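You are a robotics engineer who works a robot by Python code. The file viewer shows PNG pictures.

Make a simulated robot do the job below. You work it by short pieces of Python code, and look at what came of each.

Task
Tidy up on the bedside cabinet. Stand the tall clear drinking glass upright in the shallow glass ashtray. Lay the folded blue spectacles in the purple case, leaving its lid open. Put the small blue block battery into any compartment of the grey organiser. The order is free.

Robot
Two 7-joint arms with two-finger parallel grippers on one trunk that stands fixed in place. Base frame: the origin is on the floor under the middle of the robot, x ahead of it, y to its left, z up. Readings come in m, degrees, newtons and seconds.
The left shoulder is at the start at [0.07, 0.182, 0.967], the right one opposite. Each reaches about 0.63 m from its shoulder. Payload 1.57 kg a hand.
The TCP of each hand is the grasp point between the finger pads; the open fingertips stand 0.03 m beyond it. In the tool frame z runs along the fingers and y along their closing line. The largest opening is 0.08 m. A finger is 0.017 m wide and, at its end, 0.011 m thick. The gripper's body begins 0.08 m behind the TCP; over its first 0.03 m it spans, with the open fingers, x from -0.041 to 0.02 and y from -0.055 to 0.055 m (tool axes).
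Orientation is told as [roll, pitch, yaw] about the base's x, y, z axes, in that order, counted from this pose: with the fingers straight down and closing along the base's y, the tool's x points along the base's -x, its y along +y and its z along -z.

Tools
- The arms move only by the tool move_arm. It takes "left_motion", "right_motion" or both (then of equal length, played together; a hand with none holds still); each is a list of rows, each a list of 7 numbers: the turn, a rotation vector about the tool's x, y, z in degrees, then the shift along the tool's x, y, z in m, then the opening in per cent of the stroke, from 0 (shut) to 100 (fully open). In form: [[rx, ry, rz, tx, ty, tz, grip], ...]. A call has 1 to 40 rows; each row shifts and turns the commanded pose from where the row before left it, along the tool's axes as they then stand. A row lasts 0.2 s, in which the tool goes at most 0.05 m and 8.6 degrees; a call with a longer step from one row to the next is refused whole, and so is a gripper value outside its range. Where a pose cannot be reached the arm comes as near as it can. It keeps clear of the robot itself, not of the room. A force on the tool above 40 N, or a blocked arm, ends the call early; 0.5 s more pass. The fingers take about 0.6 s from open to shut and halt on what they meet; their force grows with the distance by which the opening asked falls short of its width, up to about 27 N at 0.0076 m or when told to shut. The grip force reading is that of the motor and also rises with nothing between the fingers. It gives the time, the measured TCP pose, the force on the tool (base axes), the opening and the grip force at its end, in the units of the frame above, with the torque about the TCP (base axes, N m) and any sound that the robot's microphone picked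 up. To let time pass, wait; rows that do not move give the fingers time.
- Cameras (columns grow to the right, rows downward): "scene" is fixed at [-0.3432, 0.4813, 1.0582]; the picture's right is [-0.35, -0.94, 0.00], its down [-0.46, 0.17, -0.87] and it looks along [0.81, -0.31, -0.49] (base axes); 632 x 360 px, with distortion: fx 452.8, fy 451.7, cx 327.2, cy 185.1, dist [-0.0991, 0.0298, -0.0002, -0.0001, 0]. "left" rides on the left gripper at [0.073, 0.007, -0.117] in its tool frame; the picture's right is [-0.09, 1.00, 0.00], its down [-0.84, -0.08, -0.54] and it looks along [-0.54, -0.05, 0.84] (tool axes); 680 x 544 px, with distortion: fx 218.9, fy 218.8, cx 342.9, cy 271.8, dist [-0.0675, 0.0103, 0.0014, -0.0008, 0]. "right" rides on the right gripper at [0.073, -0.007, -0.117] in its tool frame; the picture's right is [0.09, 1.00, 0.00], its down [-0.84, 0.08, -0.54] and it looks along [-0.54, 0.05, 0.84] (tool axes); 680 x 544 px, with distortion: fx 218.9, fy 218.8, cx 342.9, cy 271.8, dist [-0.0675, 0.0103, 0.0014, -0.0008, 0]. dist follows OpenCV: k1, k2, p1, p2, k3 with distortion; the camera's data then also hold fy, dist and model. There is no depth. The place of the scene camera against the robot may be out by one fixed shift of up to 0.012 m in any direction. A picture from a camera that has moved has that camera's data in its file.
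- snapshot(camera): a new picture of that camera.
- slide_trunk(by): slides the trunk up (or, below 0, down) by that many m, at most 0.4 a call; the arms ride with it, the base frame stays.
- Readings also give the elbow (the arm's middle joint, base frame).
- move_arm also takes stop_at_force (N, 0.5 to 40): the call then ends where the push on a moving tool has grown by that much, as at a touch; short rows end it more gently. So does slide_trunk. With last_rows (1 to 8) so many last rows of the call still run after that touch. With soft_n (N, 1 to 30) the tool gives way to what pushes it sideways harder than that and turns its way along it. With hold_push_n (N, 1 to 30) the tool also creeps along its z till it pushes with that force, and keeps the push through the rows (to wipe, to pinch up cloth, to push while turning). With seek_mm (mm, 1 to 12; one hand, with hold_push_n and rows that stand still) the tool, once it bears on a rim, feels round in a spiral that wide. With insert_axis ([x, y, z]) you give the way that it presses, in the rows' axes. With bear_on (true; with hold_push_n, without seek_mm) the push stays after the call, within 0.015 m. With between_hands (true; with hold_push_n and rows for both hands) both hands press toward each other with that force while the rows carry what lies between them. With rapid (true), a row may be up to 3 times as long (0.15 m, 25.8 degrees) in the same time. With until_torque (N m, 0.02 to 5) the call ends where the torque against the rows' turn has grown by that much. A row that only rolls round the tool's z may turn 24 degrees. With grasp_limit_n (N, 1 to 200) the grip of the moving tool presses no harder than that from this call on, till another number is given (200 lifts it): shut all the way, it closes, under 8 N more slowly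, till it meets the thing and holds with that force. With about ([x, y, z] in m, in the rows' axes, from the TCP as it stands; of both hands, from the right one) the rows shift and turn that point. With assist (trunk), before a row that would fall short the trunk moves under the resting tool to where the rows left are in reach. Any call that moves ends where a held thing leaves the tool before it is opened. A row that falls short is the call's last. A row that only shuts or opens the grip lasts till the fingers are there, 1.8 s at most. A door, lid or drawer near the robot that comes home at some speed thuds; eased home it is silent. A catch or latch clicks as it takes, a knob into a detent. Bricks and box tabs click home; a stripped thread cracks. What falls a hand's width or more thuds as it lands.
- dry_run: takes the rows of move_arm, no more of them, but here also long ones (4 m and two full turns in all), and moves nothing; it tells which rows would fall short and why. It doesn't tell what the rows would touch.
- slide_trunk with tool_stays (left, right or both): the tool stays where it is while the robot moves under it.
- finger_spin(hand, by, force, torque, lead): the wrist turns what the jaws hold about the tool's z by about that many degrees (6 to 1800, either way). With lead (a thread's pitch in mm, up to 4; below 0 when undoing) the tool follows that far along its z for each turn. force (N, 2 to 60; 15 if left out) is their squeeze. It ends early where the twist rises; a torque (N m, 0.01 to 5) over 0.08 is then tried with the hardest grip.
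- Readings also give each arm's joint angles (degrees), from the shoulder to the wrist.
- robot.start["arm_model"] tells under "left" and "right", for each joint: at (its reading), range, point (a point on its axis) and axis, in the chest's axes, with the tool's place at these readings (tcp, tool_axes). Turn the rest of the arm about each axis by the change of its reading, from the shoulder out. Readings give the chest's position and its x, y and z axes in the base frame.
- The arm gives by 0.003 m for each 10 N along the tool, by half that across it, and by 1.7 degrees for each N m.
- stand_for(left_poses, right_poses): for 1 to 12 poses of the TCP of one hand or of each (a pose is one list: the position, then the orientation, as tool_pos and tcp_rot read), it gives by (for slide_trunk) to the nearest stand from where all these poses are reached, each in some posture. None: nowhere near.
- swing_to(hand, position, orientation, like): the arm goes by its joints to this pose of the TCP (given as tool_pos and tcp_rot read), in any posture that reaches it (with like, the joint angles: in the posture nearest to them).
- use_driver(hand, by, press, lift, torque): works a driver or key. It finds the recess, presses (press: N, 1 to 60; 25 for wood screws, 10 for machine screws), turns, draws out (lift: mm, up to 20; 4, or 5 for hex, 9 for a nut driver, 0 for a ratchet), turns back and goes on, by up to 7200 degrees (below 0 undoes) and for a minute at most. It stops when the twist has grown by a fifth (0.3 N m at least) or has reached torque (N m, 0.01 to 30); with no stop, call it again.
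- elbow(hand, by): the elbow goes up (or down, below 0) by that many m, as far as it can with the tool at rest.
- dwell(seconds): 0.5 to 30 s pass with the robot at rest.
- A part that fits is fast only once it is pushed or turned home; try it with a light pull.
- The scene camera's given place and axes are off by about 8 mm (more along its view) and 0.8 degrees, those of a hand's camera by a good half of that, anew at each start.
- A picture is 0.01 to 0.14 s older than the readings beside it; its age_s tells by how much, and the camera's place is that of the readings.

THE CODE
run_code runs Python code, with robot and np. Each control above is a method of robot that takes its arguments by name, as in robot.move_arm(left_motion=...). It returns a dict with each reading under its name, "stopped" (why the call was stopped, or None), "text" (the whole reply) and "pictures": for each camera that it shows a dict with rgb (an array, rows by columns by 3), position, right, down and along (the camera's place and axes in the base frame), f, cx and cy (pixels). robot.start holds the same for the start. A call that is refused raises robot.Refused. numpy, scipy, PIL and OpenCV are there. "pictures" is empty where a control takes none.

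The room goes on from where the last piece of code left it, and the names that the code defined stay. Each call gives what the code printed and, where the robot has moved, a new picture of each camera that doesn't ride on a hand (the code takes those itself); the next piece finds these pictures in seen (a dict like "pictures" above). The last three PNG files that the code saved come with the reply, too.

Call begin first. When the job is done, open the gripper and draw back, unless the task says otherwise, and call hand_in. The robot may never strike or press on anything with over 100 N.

Request:
begin()

```text
The code runs in /workdir/runs/start0.
t: 0.0
left_tool_pos: [0.2181, 0.3102, 0.8438]
left_tcp_rot: [0.0, 0.1, 0.0]
left_force: [0.1, 0.1, -0.2]
left_ft_torque: [0.0, 0.01, 0.02]
left_grip_width: 0.0799
left_gripper_force: 0.0
left_joint angles: [-59.0, 81.4, 89.7, 131.9, 107.9, -115.2, 37.4]
left_elbow: [0.0614, 0.4001, 0.963]
right_tool_pos: [0.2767, 0.0314, 0.76]
right_tcp_rot: [-0.1, 0.1, 0.0]
right_force: [-0.1, -0.5, 0.0]
right_ft_torque: [-0.02, -0.01, 0.0]
right_grip_width: 0.0799
right_gripper_force: 0.0
right_joint angles: [77.0, 1.8, -77.0, 103.7, -100.1, 105.1, -81.0]
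right_elbow: [0.2848, -0.1667, 0.9231]
trunk travel left (down, up): [-0.604, 0.336]
chest position: [0.0012, 0.0006, 0.9663]
chest axes: [[1.0, 0.0004, -0.0017], [-0.0004, 1.0, -0.0018], [0.0017, 0.0018, 1.0]]
at 0 s; pictures: scene
```

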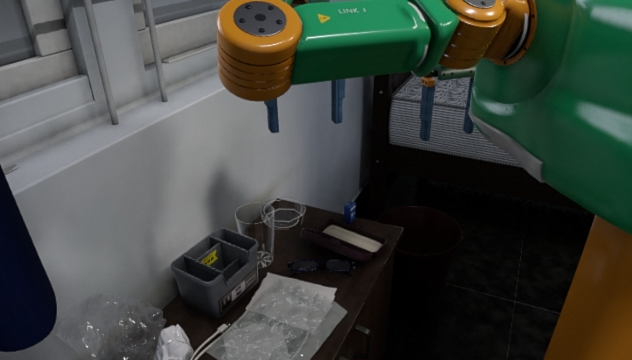

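```python
import numpy as np, cv2
from PIL import Image
print(robot.start.keys())
print(robot.start['arm_model'])
s=robot.snapshot(camera='scene'); print(s['text'])
p=s['pictures']['scene']; print({k:v for k,v in p.items() if k!='rgb'})
im=Image.fromarray(p['rgb']).crop((130,160,450,360)).resize((1280,800),Image.LANCZOS); im.save('sc.png')
for c in ['left','right']:
    s=robot.snapshot(camera=c); p=s['pictures'][c]; print({k:v for k,v in p.items() if k!='rgb'})
    Image.fromarray(p['rgb']).resize((1360,1088),Image.LANCZOS).save(c+'.png')
```

```text
dict_keys(['stopped', 'text', 't', 'left_tool_pos', 'left_tcp_rot', 'left_force', 'left_ft_torque', 'left_grip_width', 'left_gripper_force', 'left_joint angles', 'left_elbow', 'right_tool_pos', 'right_tcp_rot', 'right_force', 'right_ft_torque', 'right_grip_width', 'right_gripper_force', 'right_joint angles', 'right_elbow', 'trunk travel left (down, up)', 'chest position', 'chest axes', 'pictures', 'arm_model'])
{'left': {'at': [-59.05, 81.44, 89.7, 131.9, 107.93, -115.25, 37.4], 'range': [[-66.0, 170.0], [-23.0, 147.0], [-147.0, 147.0], [2.0, 144.0], [-164.0, 164.0], [-115.0, 115.0], [-172.0, 172.0]], 'point': [[0.0683, 0.128, 0.0002], [0.0683, 0.1803, 0.0003], [0.06, 0.2451, -0.0047], [0.0595, 0.3996, -0.0048], [0.1164, 0.3827, 0.029], [0.2148, 0.3073, 0.0875], [0.2149, 0.3075, 0.0325]], 'axis': [[0.0, -1.0, -0.0018], [0.5158, 0.0016, -0.8567], [0.1275, -0.989, 0.0749], [0.5114, 0.0008, -0.8593], [-0.7177, 0.5505, -0.4266], [-0.6071, -0.7946, -0.0039], [-0.0024, -0.0031, 1.0]], 'slides': [False, False, False, False, False, False, False], 'tcp': [0.2153, 0.3079, -0.1225], 'tool_axes': [[-1.0, -0.0002, -0.0024], [-0.0002, 1.0, 0.0031], [0.0024, 0.0031, -1.0]]}, 'right': {'at': [76.95, 1.84, -76.96, 103.75, -100.1, 105.06, -80.95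], 'range': [[-66.0, 170.0], [-23.0, 147.0], [-147.0, 147.0], [2.0, 144.0], [-164.0, 164.0], [-115.0, 115.0], [-172.0, 172.0]], 'point': [[0.0683, -0.1316, -0.0003], [0.0683, -0.1838, -0.0004], [0.1322, -0.1859, -0.0151], [0.2829, -0.1689, -0.0445], [0.2947, -0.103, -0.0314], [0.2737, 0.0277, 0.0045], [0.2738, 0.0278, -0.0505]], 'axis': [[0.0, -1.0, -0.0018], [-0.2241, 0.0018, -0.9746], [0.9741, -0.0316, -0.2241], [0.2113, -0.2273, 0.9506], [-0.1528, 0.953, 0.2618], [-0.9875, -0.1576, -0.0026], [0.0022, 0.0024, -1.0]], 'slides': [False, False, False, False, False, False, False], 'tcp': [0.2742, 0.0282, -0.2055], 'tool_axes': [[-1.0, -0.0003, -0.0022], [-0.0004, 1.0, 0.0024], [0.0022, 0.0024, -1.0]]}}
taken
{'position': array([-0.3432,  0.4813,  1.0582]), 'right': array([-0.3528, -0.9357,  0.    ]), 'down': array([-0.462 ,  0.1742, -0.8696]), 'along': array([ 0.8137, -0.3068, -0.4938]), 'f': 452.8, 'cx': 327.2, 'cy': 185.1, 'fy': 451.7, 'dist': array([-0.0991,  0.0298, -0.0002, -0.0001,  0.    ]), 'model': 'radial', 'age_s': 0.08}
{'position': array([0.1452, 0.3177, 0.9591]), 'right': array([ 9.220e-02,  9.957e-01, -7.000e-04]), 'down': array([ 0.8374, -0.0771,  0.5411]), 'along': array([ 0.5387, -0.0505, -0.841 ]), 'f': 218.9, 'cx': 342.9, 'cy': 271.8, 'fy': 218.8, 'dist': array([-0.0675,  0.0103,  0.0014, -0.0008,  0.    ]), 'model': 'radial', 'age_s': 0.04}
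{'position': array([0.2036, 0.024 , 0.8774]), 'right': array([-0.093 ,  0.9957, -0.0025]), 'down': array([0.8375, 0.0796, 0.5406]), 'along': array([ 0.5385,  0.0482, -0.8413]), 'f': 218.9, 'cx': 342.9, 'cy': 271.8, 'fy': 218.8, 'dist': array([-0.0675,  0.0103,  0.0014, -0.0008,  0.    ]), 'model': 'radial', 'age_s': 0.042}
at 0 s; pictures: sc.png, left.png, right.png
```

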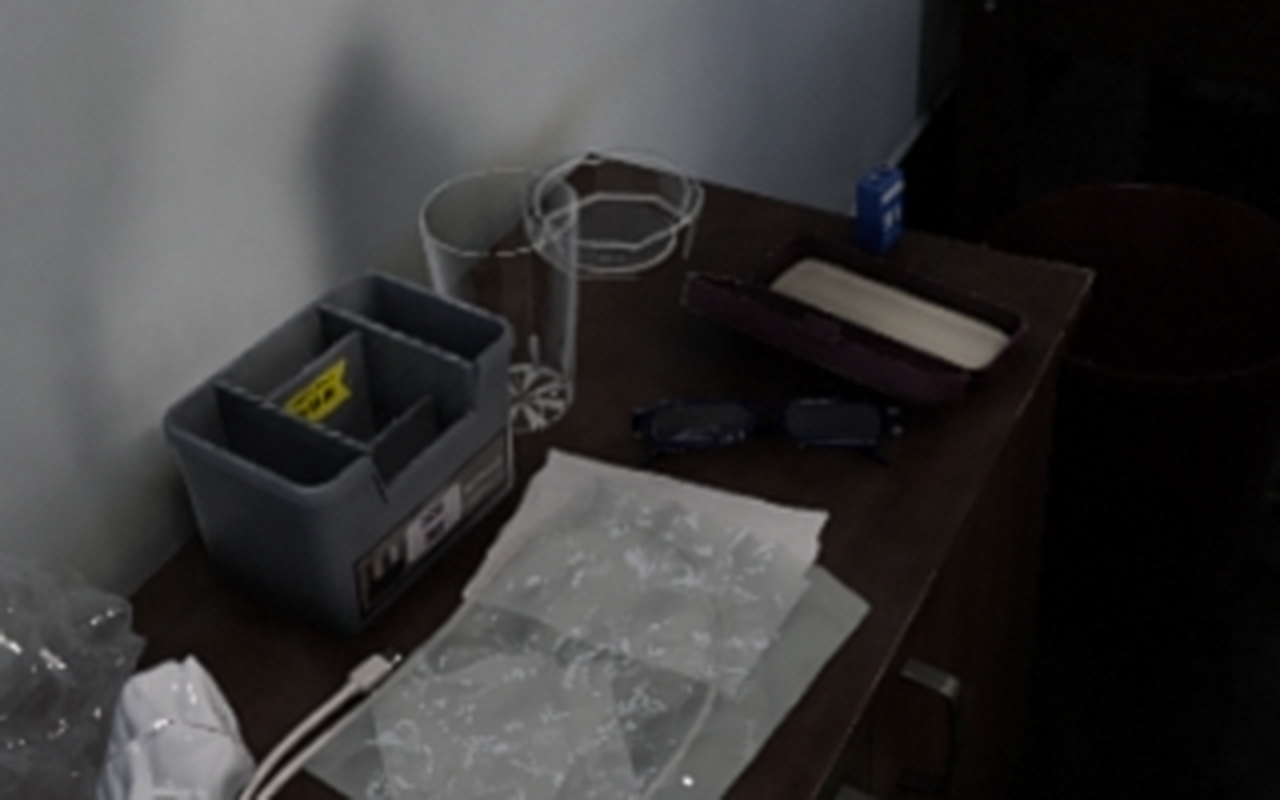

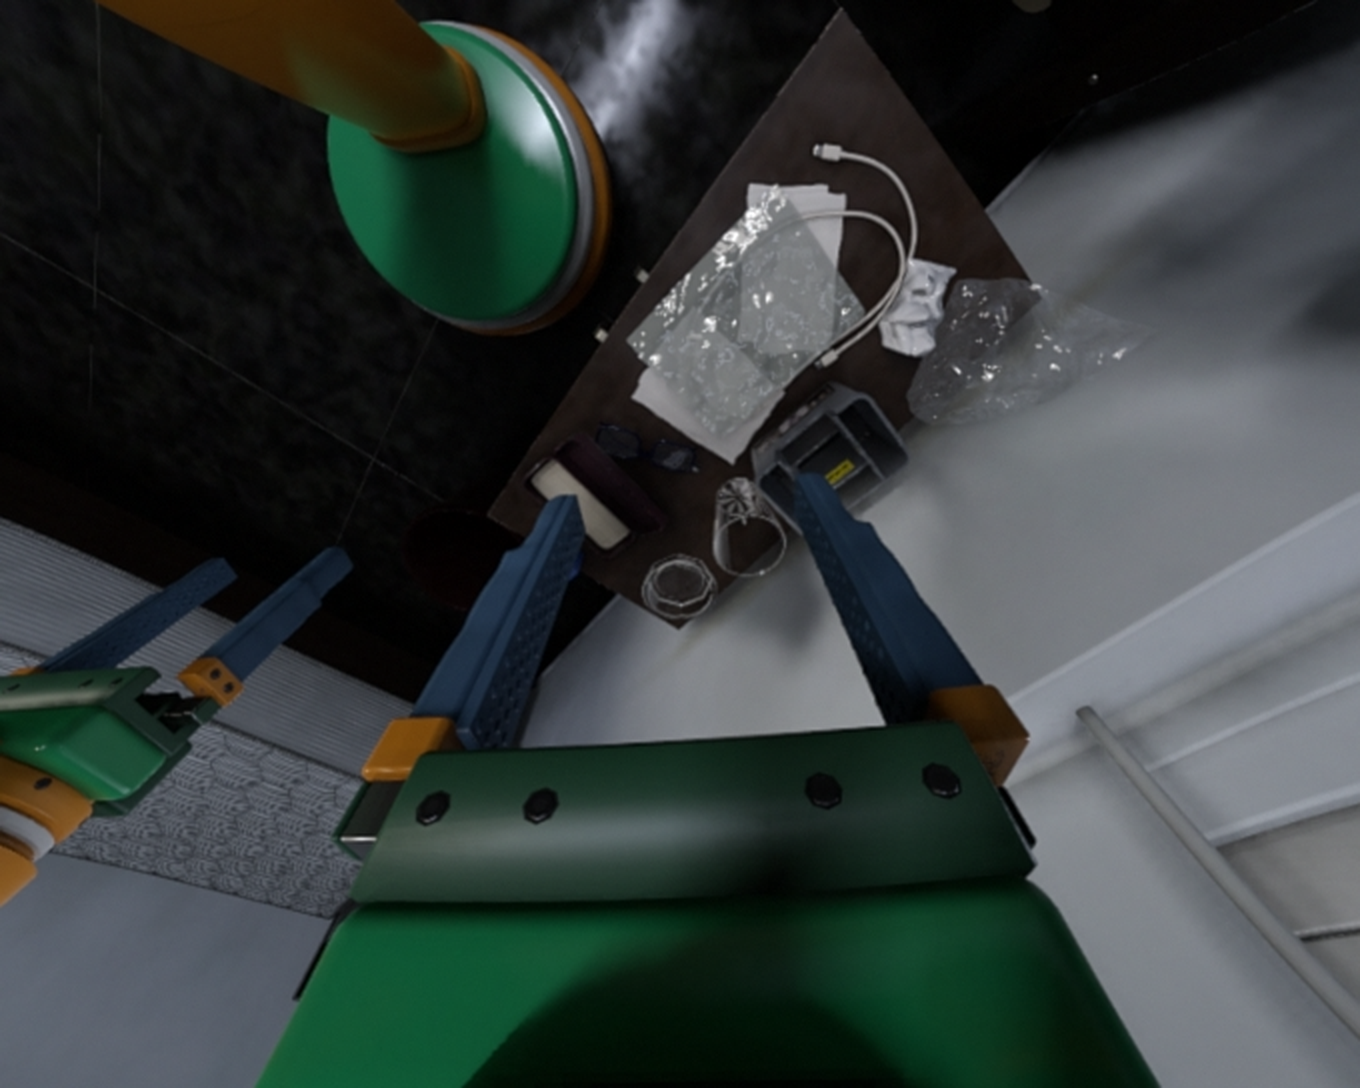

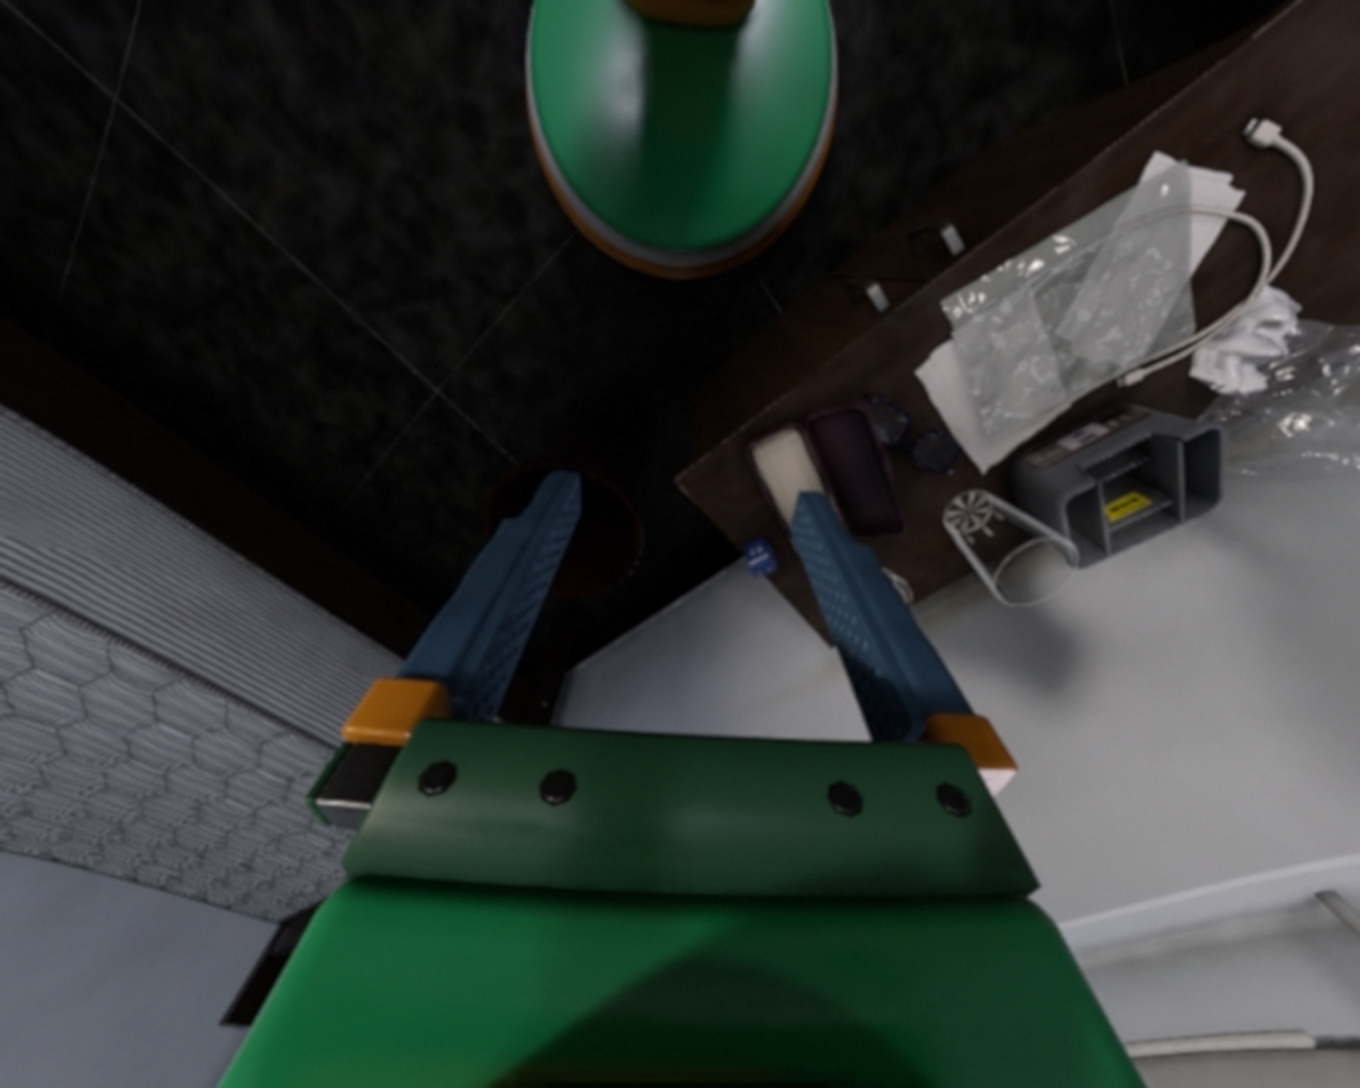

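```python
from scipy.spatial.transform import Rotation as Rot
def snap(c):
    return robot.snapshot(camera=c)['pictures'][c]
def KD(p):
    return np.array([[p['f'],0,p['cx']],[0,p.get('fy',p['f']),p['cy']],[0,0,1.]]), np.array(p['dist'],float)
def RC(p): return np.array([p['right'],p['down'],p['along']]).T
def ray(p,uv):
    K,D=KD(p)
    n=cv2.undistortPointsIter(np.array([[uv]],float),K,D,None,None,(3,100,1e-9))[0,0]
    d=RC(p)@np.array([n[0],n[1],1]); return np.array(p['position']),d/np.linalg.norm(d)
def proj(p,X):
    K,D=KD(p); X=np.atleast_2d(X).astype(float)
    Xc=(X-np.array(p['position']))@RC(p)
    return cv2.projectPoints(Xc,np.zeros(3),np.zeros(3),K,D)[0][:,0]
def onz(p,uv,z):
    o,d=ray(p,uv); return o+d*(z-o[2])/d[2]
def tri(obs):
    A=np.zeros((3,3));b=np.zeros(3)
    for p,uv in obs:
        o,d=ray(p,uv); M=np.eye(3)-np.outer(d,d); A+=M;b+=M@o
    X=np.linalg.solve(A,b)
    return X,[np.round(proj(p,X)[0]-np.array(uv),1).tolist() for p,uv in obs]
np.set_printoptions(precision=4,suppress=True)
S0=snap('scene');L0=snap('left');R0=snap('right')
sc=lambda u,v:(130+(u+.5)/4-.5,160+(v+.5)/4-.5)
h=lambda u,v:((u+.5)/2-.5,(v+.5)/2-.5)
print('corner',tri([(S0,sc(1092,270)),(L0,h(488,513)),(R0,h(675,480))]))
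print('corner back',tri([(S0,sc(592,153)),(L0,h(680,629)),(R0,h(832,647))]))
print('glass bottom',tri([(S0,sc(535,397)),(L0,h(738,499)),(R0,h(969,512))]))
print('glass top',tri([(S0,sc(497,212)),(L0,h(750,545)),(R0,h(1034,572))]))
print('batt top',tri([(S0,sc(880,175)),(R0,h(762,568))]))
print('ash',tri([(S0,sc(615,197)),(L0,h(678,588))]))
print('paper',tri([(S0,sc(551,450)),(L0,h(733,464)),(R0,h(984,473))]))
print('paper',tri([(S0,sc(826,513)),(L0,h(632,397)),(R0,h(916,372))]))
print('yellow',tri([(S0,sc(320,392)),(L0,h(838,473)),(R0,h(1125,507))]))
def crop(p,box,k=4,name='c.png',gamma=1.0,grid=0):
    a=p['rgb'].astype(float)/255
    a=(a**gamma*255).astype(np.uint8)
    im=Image.fromarray(a).crop(box); im=im.resize((im.width*k,im.height*k),Image.BICUBIC)
    if grid:
        from PIL import ImageDraw
        d=ImageDraw.Draw(im)
        for u in range((box[0]//grid+1)*grid,box[2],grid):
            x=(u-box[0]+.5)*k; d.line([(x,0),(x,8)],fill=(255,255,0)); d.text((x+2,8),str(u),fill=(255,255,0))
        for v in range((box[1]//grid+1)*grid,box[3],grid):
            y=(v-box[1]+.5)*k; d.line([(0,y),(8,y)],fill=(255,255,0)); d.text((10,y-4),str(v),fill=(255,255,0))
    im.save(name); return im
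crop(L0,(230,170,470,330),6,'a.png',0.6,20)
crop(R0,(320,160,640,340),4,'b.png',0.6,20)
crop(S0,(260,180,420,290),8,'c.png',0.55,20)
```

```text
corner (array([0.3899, 0.0284, 0.4651]), [[-3.0, 1.0], [-2.7, 0.2], [-0.2, -0.4]])
corner back (array([0.6131, 0.2584, 0.466 ]), [[-1.6, 0.8], [-1.9, -0.2], [0.7, 0.7]])
glass bottom (array([0.3957, 0.3521, 0.4659]), [[-3.7, -0.9], [-2.9, -1.3], [-0.0, 0.0]])
glass top (array([0.3983, 0.3569, 0.5751]), [[-1.1, 1.0], [-1.9, 0.1], [1.3, 0.8]])
batt top (array([0.4581, 0.1248, 0.5133]), [[-0.1, -0.1], [-0.1, -0.1]])
ash (array([0.5024, 0.2711, 0.5051]), [[-1.0, -0.2], [-0.8, -0.3]])
paper (array([0.3512, 0.351 , 0.4633]), [[-1.8, -0.2], [-1.6, -0.7], [0.1, 0.4]])
paper (array([0.2613, 0.2407, 0.4624]), [[-2.7, 0.1], [-2.2, -0.5], [-0.1, -0.0]])
yellow (array([0.3437, 0.4561, 0.5326]), [[-1.2, 0.8], [-2.0, 0.1], [1.4, 0.6]])
at 0 s; pictures: a.png, b.png, c.png
```

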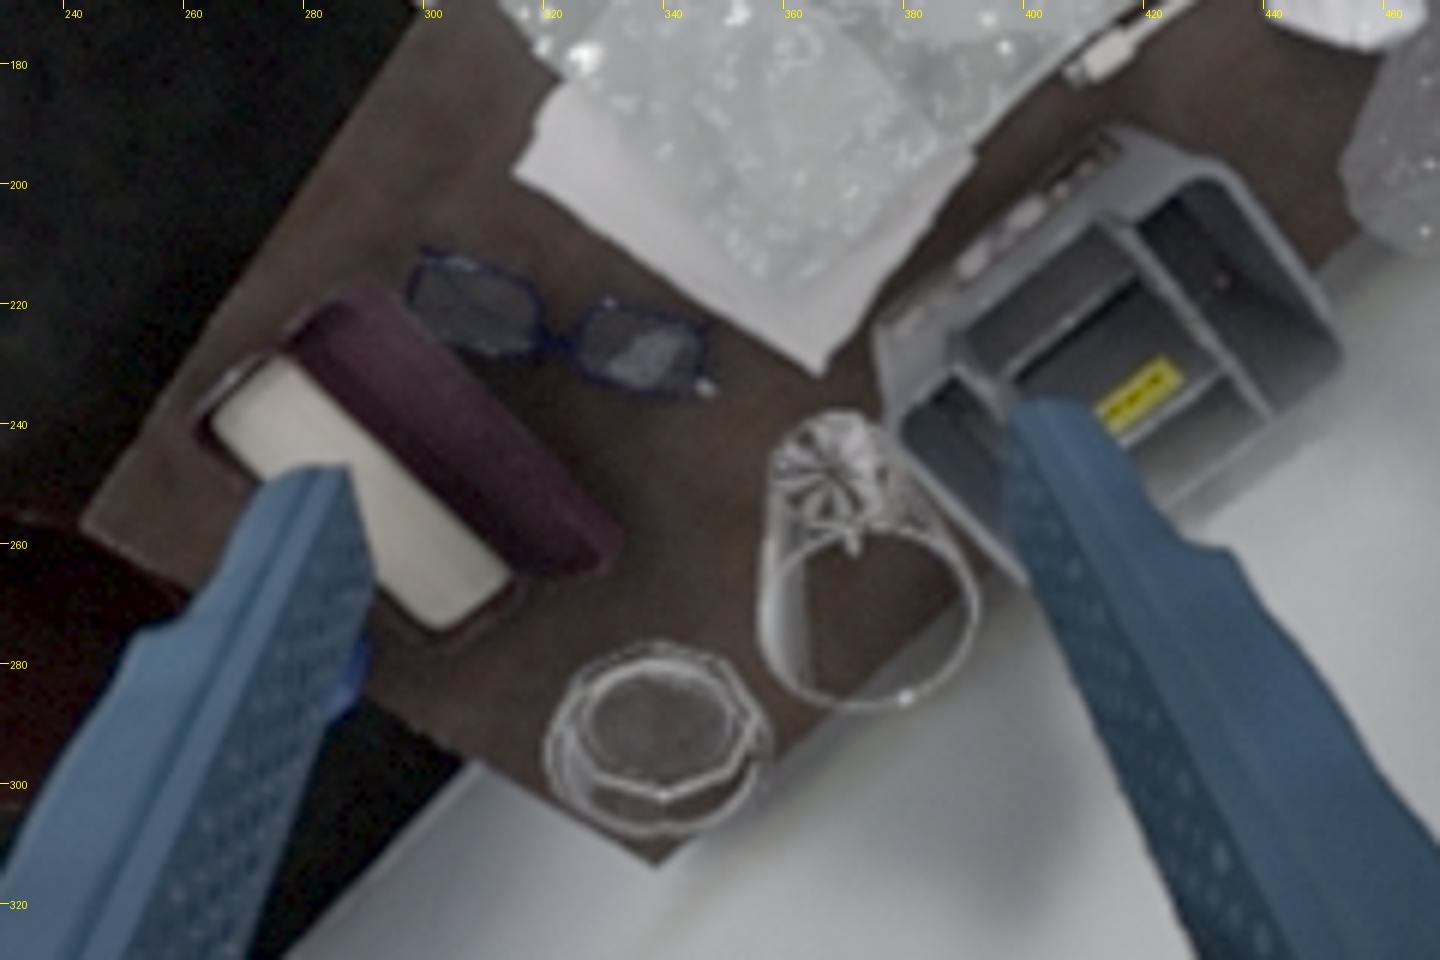

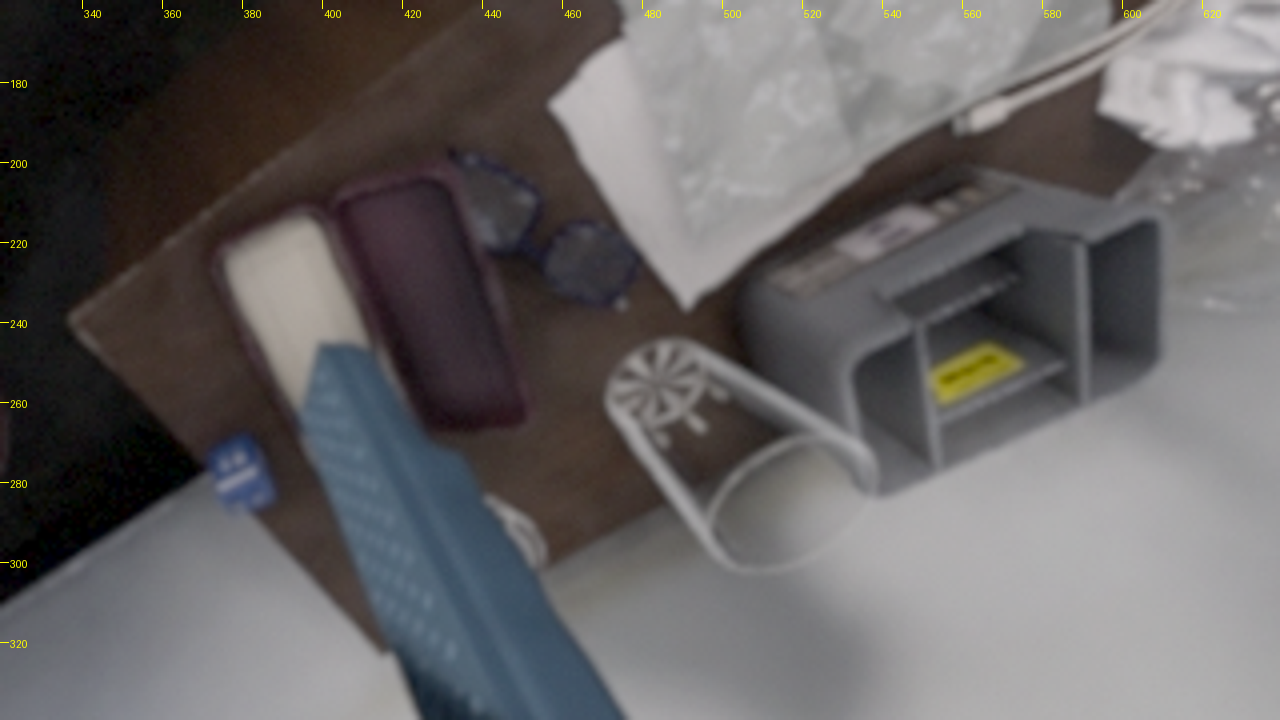

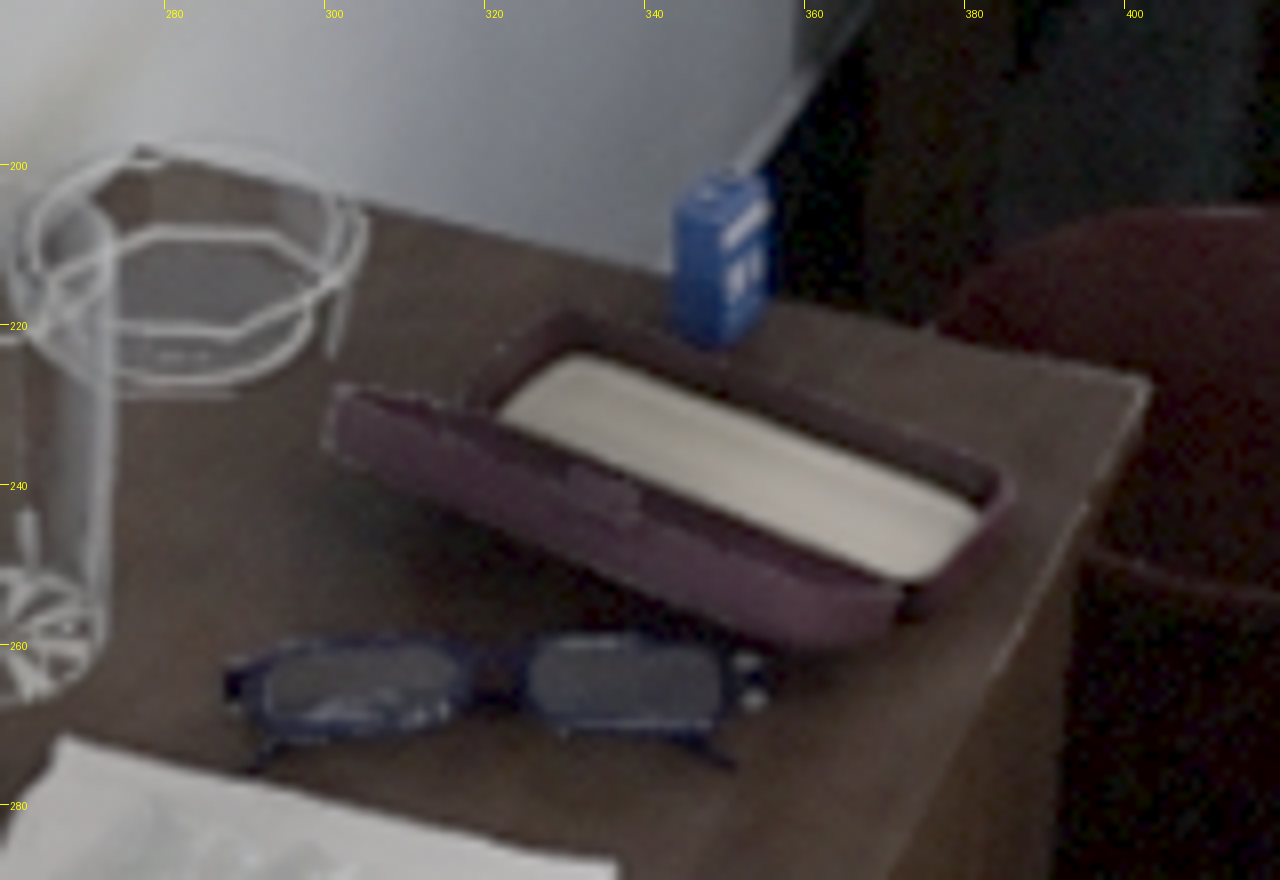

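```python
RT0=np.diag([-1.,1,-1])
def Rof(rpy): return Rot.from_euler('xyz',rpy,degrees=True).as_matrix()@RT0
def rpyof(R): return Rot.from_matrix(R@RT0.T).as_euler('xyz',degrees=True)
ST=dict(robot.start)
def upd(r):
    for k,v in r.items():
        if k not in('pictures',): ST[k]=v
    return r
def pose(hand): return np.array(ST[hand+'_tool_pos'],float),Rof(ST[hand+'_tcp_rot'])
GR={'left':100,'right':100}
def mkrows(p0,R0_,wps,grip,step=0.03,ang=6):
    rows=[]
    for w in wps:
        p1=np.array(w[0],float); R1=R0_ if w[1] is None else (np.array(w[1]) if np.ndim(w[1])==2 else Rof(w[1]))
        rv=Rot.from_matrix(R0_.T@R1).as_rotvec()
        n=max(1,int(np.ceil(np.linalg.norm(p1-p0)/step-1e-9)),int(np.ceil(np.degrees(np.linalg.norm(rv))/ang-1e-9)))
        Rc=R0_
        for i in range(n):
            t=Rc.T@(p1-p0)/n
            rows.append([*np.degrees(rv/n),*t,grip])
            Rc=Rc@Rot.from_rotvec(rv/n).as_matrix()
        p0,R0_=p1,R1
    return [[float(x) for x in r] for r in rows]
def show(hand,r=None):
    print(hand,'pos',ST[hand+'_tool_pos'],'rot',ST[hand+'_tcp_rot'],'F',ST[hand+'_force'],'T',ST[hand+'_ft_torque'],'w',ST[hand+'_grip_width'],'gf',ST[hand+'_gripper_force'],'\n   q',ST[hand+'_joint angles'],'elb',ST[hand+'_elbow'],'chest',ST['chest position'],'stopped',ST['stopped'])
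    if r is not None:
        ex=[l for l in r['text'].split('\n') if not l.startswith(('left_','right_','t:','chest','trunk travel'))]
        if ex: print('  ',ex)
def go(hand,*wps,grip=None,step=0.03,ang=6,dry=False,quiet=False,**kw):
    g=GR[hand] if grip is None else grip
    p,R=pose(hand); rows=mkrows(p,R,wps,g,step,ang)
    if dry:
        r=robot.dry_run(**{hand+'_motion':rows}); print(r['text']); return r
    GR[hand]=g
    for i in range(0,len(rows),40):
        r=upd(robot.move_arm(**{hand+'_motion':rows[i:i+40]},**kw))
        if r['stopped']: break
    if not quiet or r['stopped']: show(hand,r)
    return r
def grip(hand,g,n=1,**kw):
    GR[hand]=g
    r=upd(robot.move_arm(**{hand+'_motion':[[0,0,0,0,0,0,g]]*n},**kw)); show(hand,r); return r
print(robot.stand_for(left_poses=[[0.397,0.355,0.55,0,0,45],[0.5,0.27,0.55,0,0,45],[0.335,0.22,0.49,0,0,0],[0.42,0.15,0.5,0,0,-30],[0.458,0.125,0.5,0,0,0],[0.33,0.45,0.55,0,0,45],[0.397,0.355,0.68,0,0,45]])['text'])
# bed and window
print('bed',tri([(S0,(391,143)),(R0,h(400,660))]))
print('bar foot',tri([(S0,(165,100)),(L0,h(1085,713))]),tri([(S0,(115,123)),(L0,h(1085,713))]))
crop(S0,(0,0,632,360),2,'a.png',0.55,40)
```

```text
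by: None
bed (array([ 0.3767, -0.0114,  0.7153]), [[38.9, -17.4], [94.5, -5.9]])
bar foot (array([0.3246, 0.4813, 0.8454]), [[0.2, 0.4], [0.6, 0.7]]) (array([0.4175, 0.5661, 0.7871]), [[0.5, 0.8], [0.9, 1.0]])
at 0 s; pictures: scene, a.png
```

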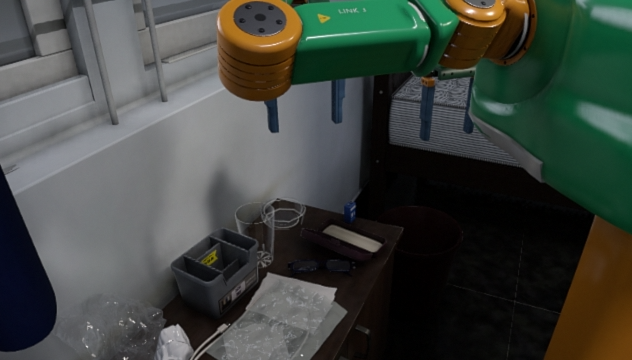

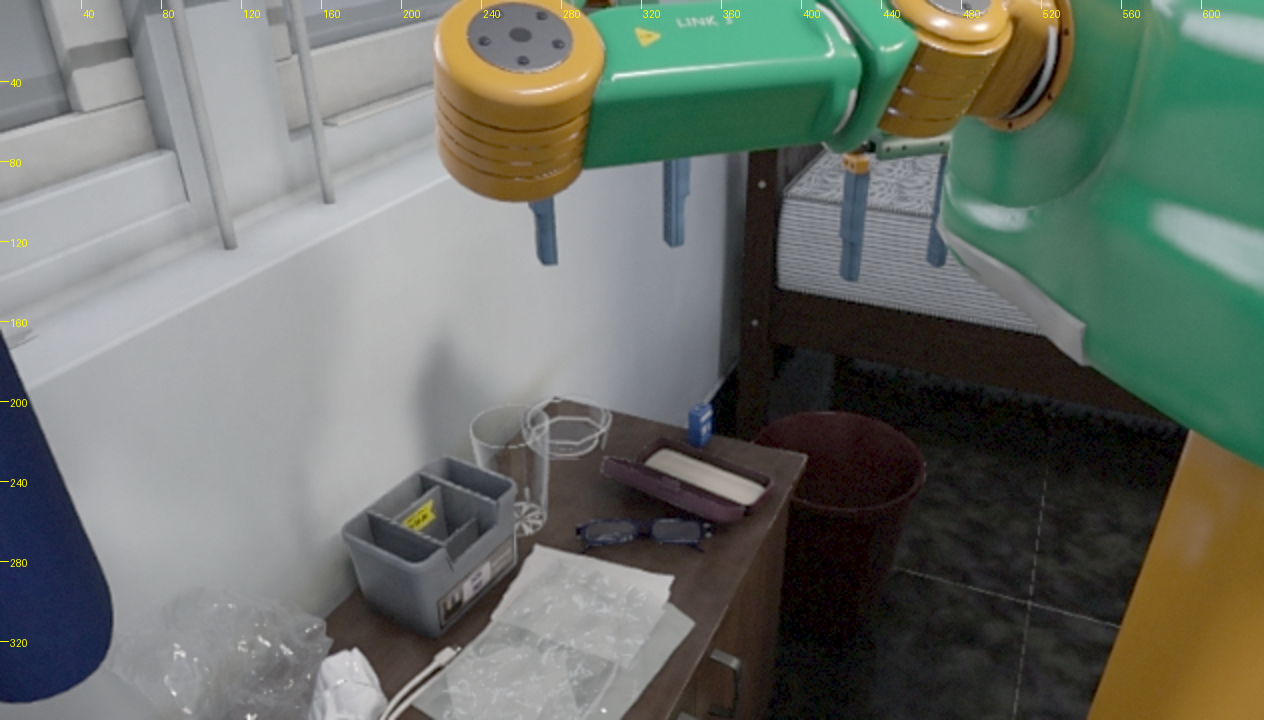

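```python
from scipy.optimize import least_squares
AM=robot.start['arm_model']
def fk(hand,q,chest=None):
    m=AM[hand]; R=np.eye(3); t=np.zeros(3); pts=[]
    for i in range(7):
        a=np.array(m['axis'][i]);a/=np.linalg.norm(a);p=np.array(m['point'][i])
        pts.append(R@p+t)
        Ri=Rot.from_rotvec(a*np.radians(q[i]-m['at'][i])).as_matrix()
        t=t+R@(p-Ri@p); R=R@Ri
    c=np.array(ST['chest position'] if chest is None else chest); A=np.array(ST['chest axes']).T
    return c+A@(R@np.array(m['tcp'])+t), A@R@np.array(m['tool_axes']).T, [c+A@p for p in pts]
print(fk('left',ST['left_joint angles']))
def ik(hand,p,R,q0,cz=None,reg=1e-4):
    R=np.array(R) if np.ndim(R)==2 else Rof(R)
    ch=np.array(ST['chest position'],float)
    if cz is not None: ch[2]=cz
    rg=np.array(AM[hand]['range']); q0=np.clip(q0,rg[:,0]+1.01,rg[:,1]-1.01)
    def f(q):
        a,B,_=fk(hand,q,ch)
        return np.r_[a-p,0.2*Rot.from_matrix(B.T@R).as_rotvec(),reg*np.radians(q-q0)]
    s=least_squares(f,q0,bounds=(rg[:,0]+1,rg[:,1]-1),max_nfev=40,x_scale=50)
    return s.x,np.linalg.norm(s.fun[:6]),fk(hand,s.x,ch)[2]
for P in [[0.397,0.355,0.55,0,0,45],[0.5,0.27,0.55,0,0,45],[0.335,0.22,0.49,0,0,0],[0.42,0.15,0.5,0,0,-30],[0.458,0.125,0.5,0,0,0],[0.33,0.45,0.55,0,0,45],[0.397,0.355,0.68,0,0,45]]:
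    print(P,robot.stand_for(left_poses=[P])['text'],robot.stand_for(right_poses=[P])['text'])
    for cz in (0.85,0.75,0.65):
        q,e,pts=ik('left',np.array(P[:3]),P[3:],np.array(ST['left_joint angles']),cz)
        print('   ',cz,q.round(0),round(e,4),pts[3])
```

```text
(array([0.2164, 0.3084, 0.843 ]), array([[-1.    , -0.0014,  0.0026],
       [-0.0014,  1.    ,  0.0008],
       [-0.0026,  0.0008, -1.    ]]), [array([0.0694, 0.1286, 0.9662]), array([0.0694, 0.1809, 0.9662]), array([0.0611, 0.2457, 0.961 ]), array([0.0604, 0.4002, 0.9606]), array([0.1174, 0.3834, 0.9944]), array([0.2159, 0.3083, 1.053 ]), array([0.216 , 0.3083, 0.998 ])])
[0.397, 0.355, 0.55, 0, 0, 45] by: -0.2 by: None
    0.85 [-65. 146.   0.  72. 158. -39.  30.] 0.0124 [0.2425 0.3038 0.9058]
    0.75 [-65. 123.  50.  69. 110. -78.  51.] 0.0 [0.197  0.354  0.7943]
    0.65 [ -65.  125.   78.   60.   98. -105.   49.] 0.0 [0.2015 0.347  0.7063]
[0.5, 0.27, 0.55, 0, 0, 45] by: None by: None
    0.85 [-65. 146.  21.  76. 132. -38.  58.] 0.0719 [0.2464 0.2964 0.9093]
    0.75 [-65. 146.  39.  60. 127. -64.  55.] 0.0393 [0.248  0.2915 0.8138]
    0.65 [-65. 146.  65.  47. 111. -89.  55.] 0.0364 [0.2478 0.2863 0.7226]
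[0.335, 0.22, 0.49, 0, 0, 0] by: -0.1 by: None
    0.85 [-65. 146.  13. 109.  95. -22.  57.] 0.0333 [0.2452 0.2991 0.9077]
    0.75 [-64. 128.  42. 112.  96. -60.  51.] 0.0 [0.2086 0.3432 0.8001]
    0.65 [-63. 120.  70. 112. 103. -88.  49.] 0.0 [0.1873 0.3591 0.7003]
[0.42, 0.15, 0.5, 0, 0, -30] by: -0.2 by: None
    0.85 [-65. 146.  26. 103. 103. -29.  22.] 0.0826 [0.247  0.2948 0.9105]
    0.75 [-65. 146.  44.  94. 111. -54.  16.] 0.0315 [0.2482 0.2901 0.8155]
    0.65 [-65. 146.  67.  84. 111. -82.  14.] 0.0118 [0.2477 0.2861 0.7231]
[0.458, 0.125, 0.5, 0, 0, 0] by: -0.2 by: None
    0.85 [-65. 146.  30. 101. 104. -29.  51.] 0.1103 [0.2474 0.2939 0.9113]
    0.75 [-65. 146.  46.  93. 110. -50.  46.] 0.0622 [0.2482 0.2898 0.816 ]
    0.65 [-65. 146.  66.  83. 111. -75.  44.] 0.0432 [0.2477 0.2861 0.7229]
[0.33, 0.45, 0.55, 0, 0, 45] by: -0.2 by: None
    0.85 [-65. 126.   0.  62. 152. -47.  14.] 0.0016 [0.1961 0.3569 0.8842]
    0.75 [-63. 104.  56.  67.  98. -86.  34.] 0.0 [0.1368 0.3888 0.7707]
    0.65 [ -65.  109.   86.   57.   86. -111.   30.] 0.0 [0.1537 0.38   0.6879]
[0.397, 0.355, 0.68, 0, 0, 45] by: -0.1 by: None
    0.85 [-65. 122.  59.  68. 105. -87.  51.] 0.0 [0.1942 0.3557 0.8957]
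    0.75 [ -63.  129.   82.   53.   95. -111.   46.] 0.0 [0.2087 0.3369 0.8167]
    0.65 [ -43.  146.   49.   28.  117. -114.   32.] 0.0179 [0.2105 0.2891 0.7786]
at 0 s; pictures: scene
```

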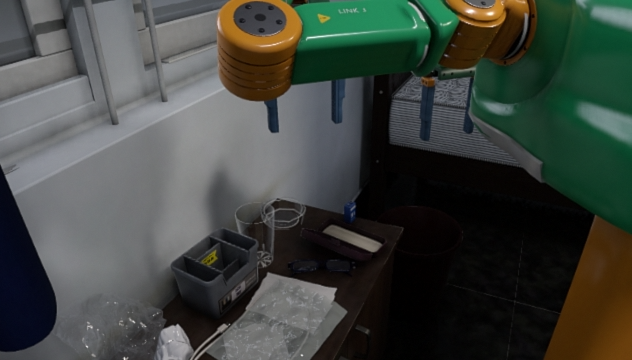

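```python
def Rl(yaw,tilt,spin=0):
    # fingers lean forward (toward heading yaw) by tilt
    return Rot.from_euler('z',yaw,degrees=True).as_matrix()@Rot.from_euler('y',-tilt,degrees=True).as_matrix()@RT0@Rot.from_euler('z',spin,degrees=True).as_matrix()
print(Rl(0,30)[:,2])
qs=np.array([70,30,-70,80,90,-90,0.])
for P,R in [([0.2181, 0.3102, 0.8438],Rl(0,0)),([0.397,0.355,0.55],Rl(30,45)),([0.5,0.27,0.55],Rl(15,45)),([0.335,0.22,0.49],Rl(-15,0)),([0.42,0.15,0.5],Rl(-40,0)),([0.458,0.125,0.5],Rl(0,10)),([0.33,0.45,0.55],Rl(45,0))]:
    print(P)
    for cz in (0.96,0.8,0.72):
      for q0 in ([70,30,-70,80,90,-90,0.],[70,30,-70,80,-90,90,0.]):
        q,e,pts=ik('left',np.array(P[:3]),R,np.array(q0),cz)
        print('   ',cz,q.round(0),round(e,4),pts[3])
```

```text
[ 0.5    0.    -0.866]
[0.2181, 0.3102, 0.8438]
    0.96 [  84.   99.  -56.  130.  110. -111.   35.] 0.0 [0.0543 0.3995 0.9741]
    0.96 [  91.   99.  -61.  130.  -70.  112. -145.] 0.0 [0.0561 0.3998 0.9705]
    0.8 [ 169.   54. -137.   93.  130. -114.   28.] 0.0699 [0.112  0.3493 0.9341]
    0.8 [ 169.   54. -137.   93.  -50.  114. -152.] 0.07 [0.112  0.3493 0.9342]
    0.72 [ 169.   37. -146.   67.  135. -114.   11.] 0.1057 [0.1221 0.3028 0.8946]
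    0.72 [ 169.   37. -146.   67.  -45.  114. -169.] 0.1058 [0.1221 0.3029 0.8946]
[0.397, 0.355, 0.55]
    0.96 [  9.  50. -45.  84.  -7. -46.  90.] 0.0 [0.1091 0.3372 0.8108]
    0.96 [  75.   41. -146.   81. -163.   47.  -40.] 0.0261 [0.2322 0.3137 0.8961]
    0.8 [ 35.  80. -59. 122.  23. -66.  89.] 0.0 [0.111  0.3928 0.7603]
    0.8 [ 109.   77. -141.  122. -157.   60.  -76.] 0.0 [0.1339 0.3908 0.8033]
    0.72 [ 40.  86. -45. 128.  41. -76.  78.] 0.0 [0.1026 0.3975 0.7054]
    0.72 [  92.   87.  -99.  128. -138.   74. -100.] 0.0 [0.1037 0.3978 0.7179]
[0.5, 0.27, 0.55]
    0.96 [ 33.  31. -57.  56.   3. -34.  69.] 0.0 [0.1876 0.2765 0.8014]
    0.96 [  70.   23. -146.   55. -163.   28.  -45.] 0.0072 [0.2578 0.253  0.8731]
    0.8 [ 52.  54. -64.  98.  28. -64.  66.] 0.0 [0.1896 0.3452 0.7176]
    0.8 [ 106.   45. -141.   98. -146.   44.  -74.] 0.0 [0.2314 0.3266 0.8269]
    0.72 [ 59.  55. -55. 105.  38. -78.  57.] 0.0 [0.1962 0.3496 0.6592]
    0.72 [ 113.   55. -126.  105. -129.   55.  -98.] 0.0 [0.2039 0.3491 0.7623]
[0.335, 0.22, 0.49]
    0.96 [ 35.  37. -70.  68.  55. -60.  18.] 0.0 [0.1831 0.2957 0.8112]
    0.96 [  56.   37. -109.   68. -106.   44. -153.] 0.0 [0.2198 0.296  0.8487]
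    0.8 [ 57.  58. -73. 107.  70. -83.  33.] 0.0 [0.1857 0.3539 0.7307]
    0.8 [  74.   58.  -96.  107. -104.   74. -144.] 0.0 [0.1969 0.3555 0.7614]
    0.72 [ 69.  60. -69. 113.  81. -96.  35.] 0.0 [0.1898 0.3606 0.682 ]
    0.72 [  89.   62.  -94.  113.  -92.   86. -144.] 0.0 [0.1919 0.3631 0.7163]
[0.42, 0.15, 0.5]
    0.96 [ 53.   2. -75.  12.  68. -55. -28.] 0.0071 [0.247  0.1653 0.8317]
    0.96 [  66.   14. -127.   50.  -90.   41. -171.] 0.0286 [0.2625 0.2147 0.8609]
    0.8 [ 69.  30. -79.  74.  73. -85.   3.] 0.0 [0.2585 0.2705 0.7332]
    0.8 [  86.   30. -108.   77.  -90.   69. -171.] 0.0066 [0.2686 0.2711 0.7802]
    0.72 [ 79.  32. -75.  79.  79. -97.   6.] 0.0 [0.2639 0.2778 0.6886]
    0.72 [  90.   33.  -93.   82.  -90.   87. -171.] 0.0048 [0.264  0.2827 0.7202]
[0.458, 0.125, 0.5]
    0.96 [ 51.  -2. -69.  12.  56. -45.  18.] 0.012 [0.2448 0.1533 0.8307]
    0.96 [  55.   -2. -101.   12.  -94.   42. -160.] 0.012 [0.2448 0.1533 0.8307]
    0.8 [ 69.  25. -80.  71.  65. -78.  46.] 0.0 [0.2652 0.2521 0.7304]
    0.8 [  79.   25.  -98.   71. -103.   69. -130.] 0.0 [0.2728 0.2528 0.7592]
    0.72 [ 77.  26. -72.  77.  68. -92.  47.] 0.0 [0.271  0.2585 0.6805]
    0.72 [  97.   27. -104.   77.  -89.   74. -130.] 0.0 [0.2734 0.2602 0.7377]
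[0.33, 0.45, 0.55]
    0.96 [ 49.  44. -59.  12.  85. -62.   6.] 0.0016 [0.2041 0.32   0.8563]
    0.96 [  48.   47.  -65.   17.  -90.   61. -171.] 0.0018 [0.1983 0.3259 0.8569]
    0.8 [ 66.  77. -69.  66.  86. -85.  34.] 0.0 [0.1375 0.3885 0.7781]
    0.8 [  70.   77.  -74.   66.  -92.   84. -146.] 0.0 [0.1376 0.3887 0.781 ]
    0.72 [  81.   76.  -66.   66.   82. -103.   33.] 0.0 [0.1413 0.3884 0.718 ]
    0.72 [  88.   77.  -75.   66.  -96.  101. -147.] 0.0 [0.1401 0.3888 0.723 ]
at 0 s; pictures: none, as the robot has not moved
```

```python
def onplane(p,uv,n,c):
    o,d=ray(p,uv); n=np.array(n,float); return o+d*(c-n@o)/(n@d)
print('bed',onplane(S0,(390,146),(1,1,0),0.86),onplane(S0,(390,97),(1,1,0),0.86))
print('sill',onplane(S0,(100,145),(1,1,0),0.88),onplane(S0,(220,90),(1,1,0),0.88))
print('blue',[ (ray(S0,(55,320))[0]+t*ray(S0,(55,320))[1]).round(2) for t in (0.3,0.5,0.7)])
qa=np.array(ST['left_joint angles']);qb=np.array([84,99,-56,130,110,-111,35.])
for t in np.linspace(0,1,7):
    a,B,pts=fk('left',qa+(qb-qa)*t); print(a,rpyof(B).round(0),pts[3])
go('right',([0.26,-0.17,0.80],[0,0,0]))
```

```text
bed [ 1.3039 -0.4439  0.202 ] [ 1.2659 -0.4059  0.4499]
sill [0.3002 0.5798 0.8009] [0.5004 0.3796 0.7966]
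blue [array([-0.12,  0.56,  0.87]), array([0.02, 0.62, 0.74]), array([0.17, 0.67, 0.62])]
[0.2164 0.3084 0.843 ] [ 0. -0.  0.] [0.0604 0.4002 0.9606]
[0.2263 0.2948 0.842 ] [-1. -0. -4.] [0.0762 0.4003 0.9597]
[0.2323 0.289  0.845 ] [ 0. -0. -7.] [0.0868 0.3998 0.9671]
[0.2339 0.2913 0.8495] [ 2.  0. -8.] [0.0887 0.3993 0.9779]
[0.2309 0.2988 0.853 ] [ 3.  1. -7.] [0.0819 0.3992 0.9867]
[0.2245 0.307  0.8532] [ 3.  1. -3.] [0.0689 0.3993 0.9884]
[0.2176 0.3105 0.848 ] [0. 1. 0.] [0.0549 0.3995 0.9804]
right pos [0.2621, -0.17, 0.7987] rot [0.1, 0.1, 0.1] F [-0.2, 0.4, -0.9] T [0.0, -0.01, -0.03] w 0.0799 gf 0.0 
   q [87.7, 59.6, -73.4, 136.7, -79.9, 100.6, -102.1] elb [0.1962, -0.3594, 0.9665] chest [0.0014, 0.0006, 0.9664] stopped None
   ["right joints allow a turn about the tool's z of: [270.0, -70.0]"]
at 2 s; pictures: scene
```

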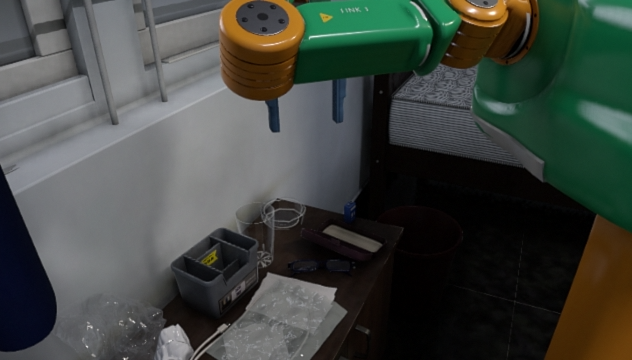

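```python
r=upd(robot.swing_to(hand='left',position=[0.24,0.28,0.82],orientation=[0,0,0],like=[80,88,-65,130,100,-105,35])); show('left',r)
r=upd(robot.slide_trunk(by=-0.12)); show('left',r)
V=[]
def look(c='left'):
    p=snap(c); p['tcp']=pose(c); p['cam']=c; V.append(p); print('view',len(V)-1); return p
p=look(); crop(p,(140,60,560,380),3,'a.png',0.65,20)
```

```text
left pos [0.2414, 0.2804, 0.8195] rot [0.1, 0.1, -0.1] F [-0.5, -0.4, 1.4] T [-0.03, -0.04, 0.0] w 0.0799 gf 0.1 
   q [-66.2, 89.9, 89.4, 133.2, 106.3, -106.9, 45.4] elb [0.0932, 0.3997, 0.9654] chest [0.0017, -0.001, 0.9562] stopped None
left pos [0.2401, 0.2798, 0.7004] rot [0.1, 0.1, -0.1] F [-0.6, 0.3, 0.2] T [0.0, 0.0, -0.03] w 0.0799 gf 0.0 
   q [-66.9, 90.0, 89.9, 133.0, 106.1, -106.8, 45.3] elb [0.0933, 0.3996, 0.8468] chest [0.0015, 0.0005, 0.8384] stopped None
view 0
at 8 s; pictures: scene, a.png
```

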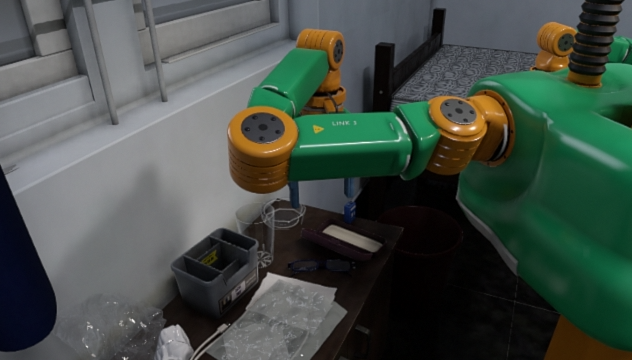

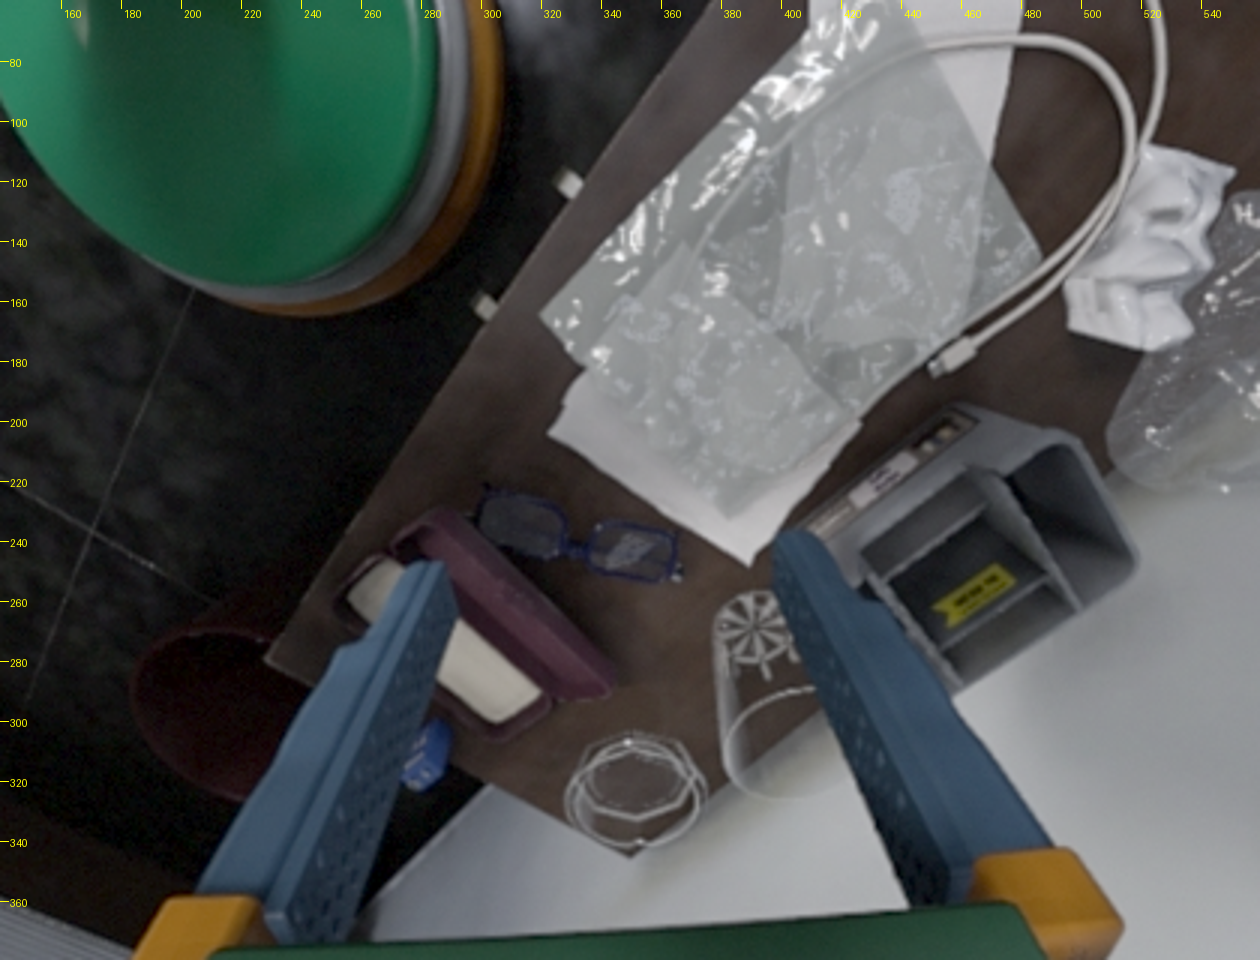

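```python
P=np.array([0.34,0.20,0.67])
q,e,pts=ik('left',P,Rl(0,10),np.array([70,50,-70,100,80,-90,30.]));print(q,e,pts[3])
qa=np.array(ST['left_joint angles'])
for t in np.linspace(0,1,7):
    a,B,pts=fk('left',qa+(q-qa)*t); print(a,rpyof(B).round(0),pts[3])
```

```text
[  77.8591   60.7216  -64.7194  123.8585   84.3152 -100.5726   60.2591] 1.578239732421148e-07 [0.1935 0.3614 0.8221]
[0.2399 0.2788 0.7009] [ 0.  0. -0.] [0.0904 0.3992 0.8475]
[0.2442 0.2889 0.6906] [-2. -1.  8.] [0.078  0.4001 0.8332]
[0.2544 0.2828 0.6761] [-7. -1. 13.] [0.079  0.3984 0.8111]
[0.2723 0.2617 0.6636] [-11.  -2.  14.] [0.0964 0.3934 0.7907]
[0.2945 0.2328 0.6582] [-12.  -3.  11.] [0.1272 0.385  0.782 ]
[0.3172 0.2079 0.6606] [-9. -6.  5.] [0.1632 0.374  0.792 ]
[0.34 0.2  0.67] [ -0. -10.  -0.] [0.1935 0.3614 0.8221]
at 8 s; pictures: none, as the robot has not moved
```

```python
r=upd(robot.swing_to(hand='left',position=[0.34,0.20,0.68],orientation=[0,-10,0],like=[float(x) for x in q])); show('left',r)
p=look(); crop(p,(140,60,560,380),3,'a.png',0.65,20)
```

```text
left pos [0.3396, 0.1999, 0.6809] rot [0.2, -10.0, 0.1] F [0.3, -0.6, 0.2] T [0.02, 0.01, 0.0] w 0.0799 gf 0.1 
   q [80.2, 59.9, -63.4, 123.6, 86.7, -103.2, 61.1] elb [0.1963, 0.3614, 0.8258] chest [0.0013, -0.0005, 0.8358] stopped None
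view 1
at 12 s; pictures: scene, a.png
```

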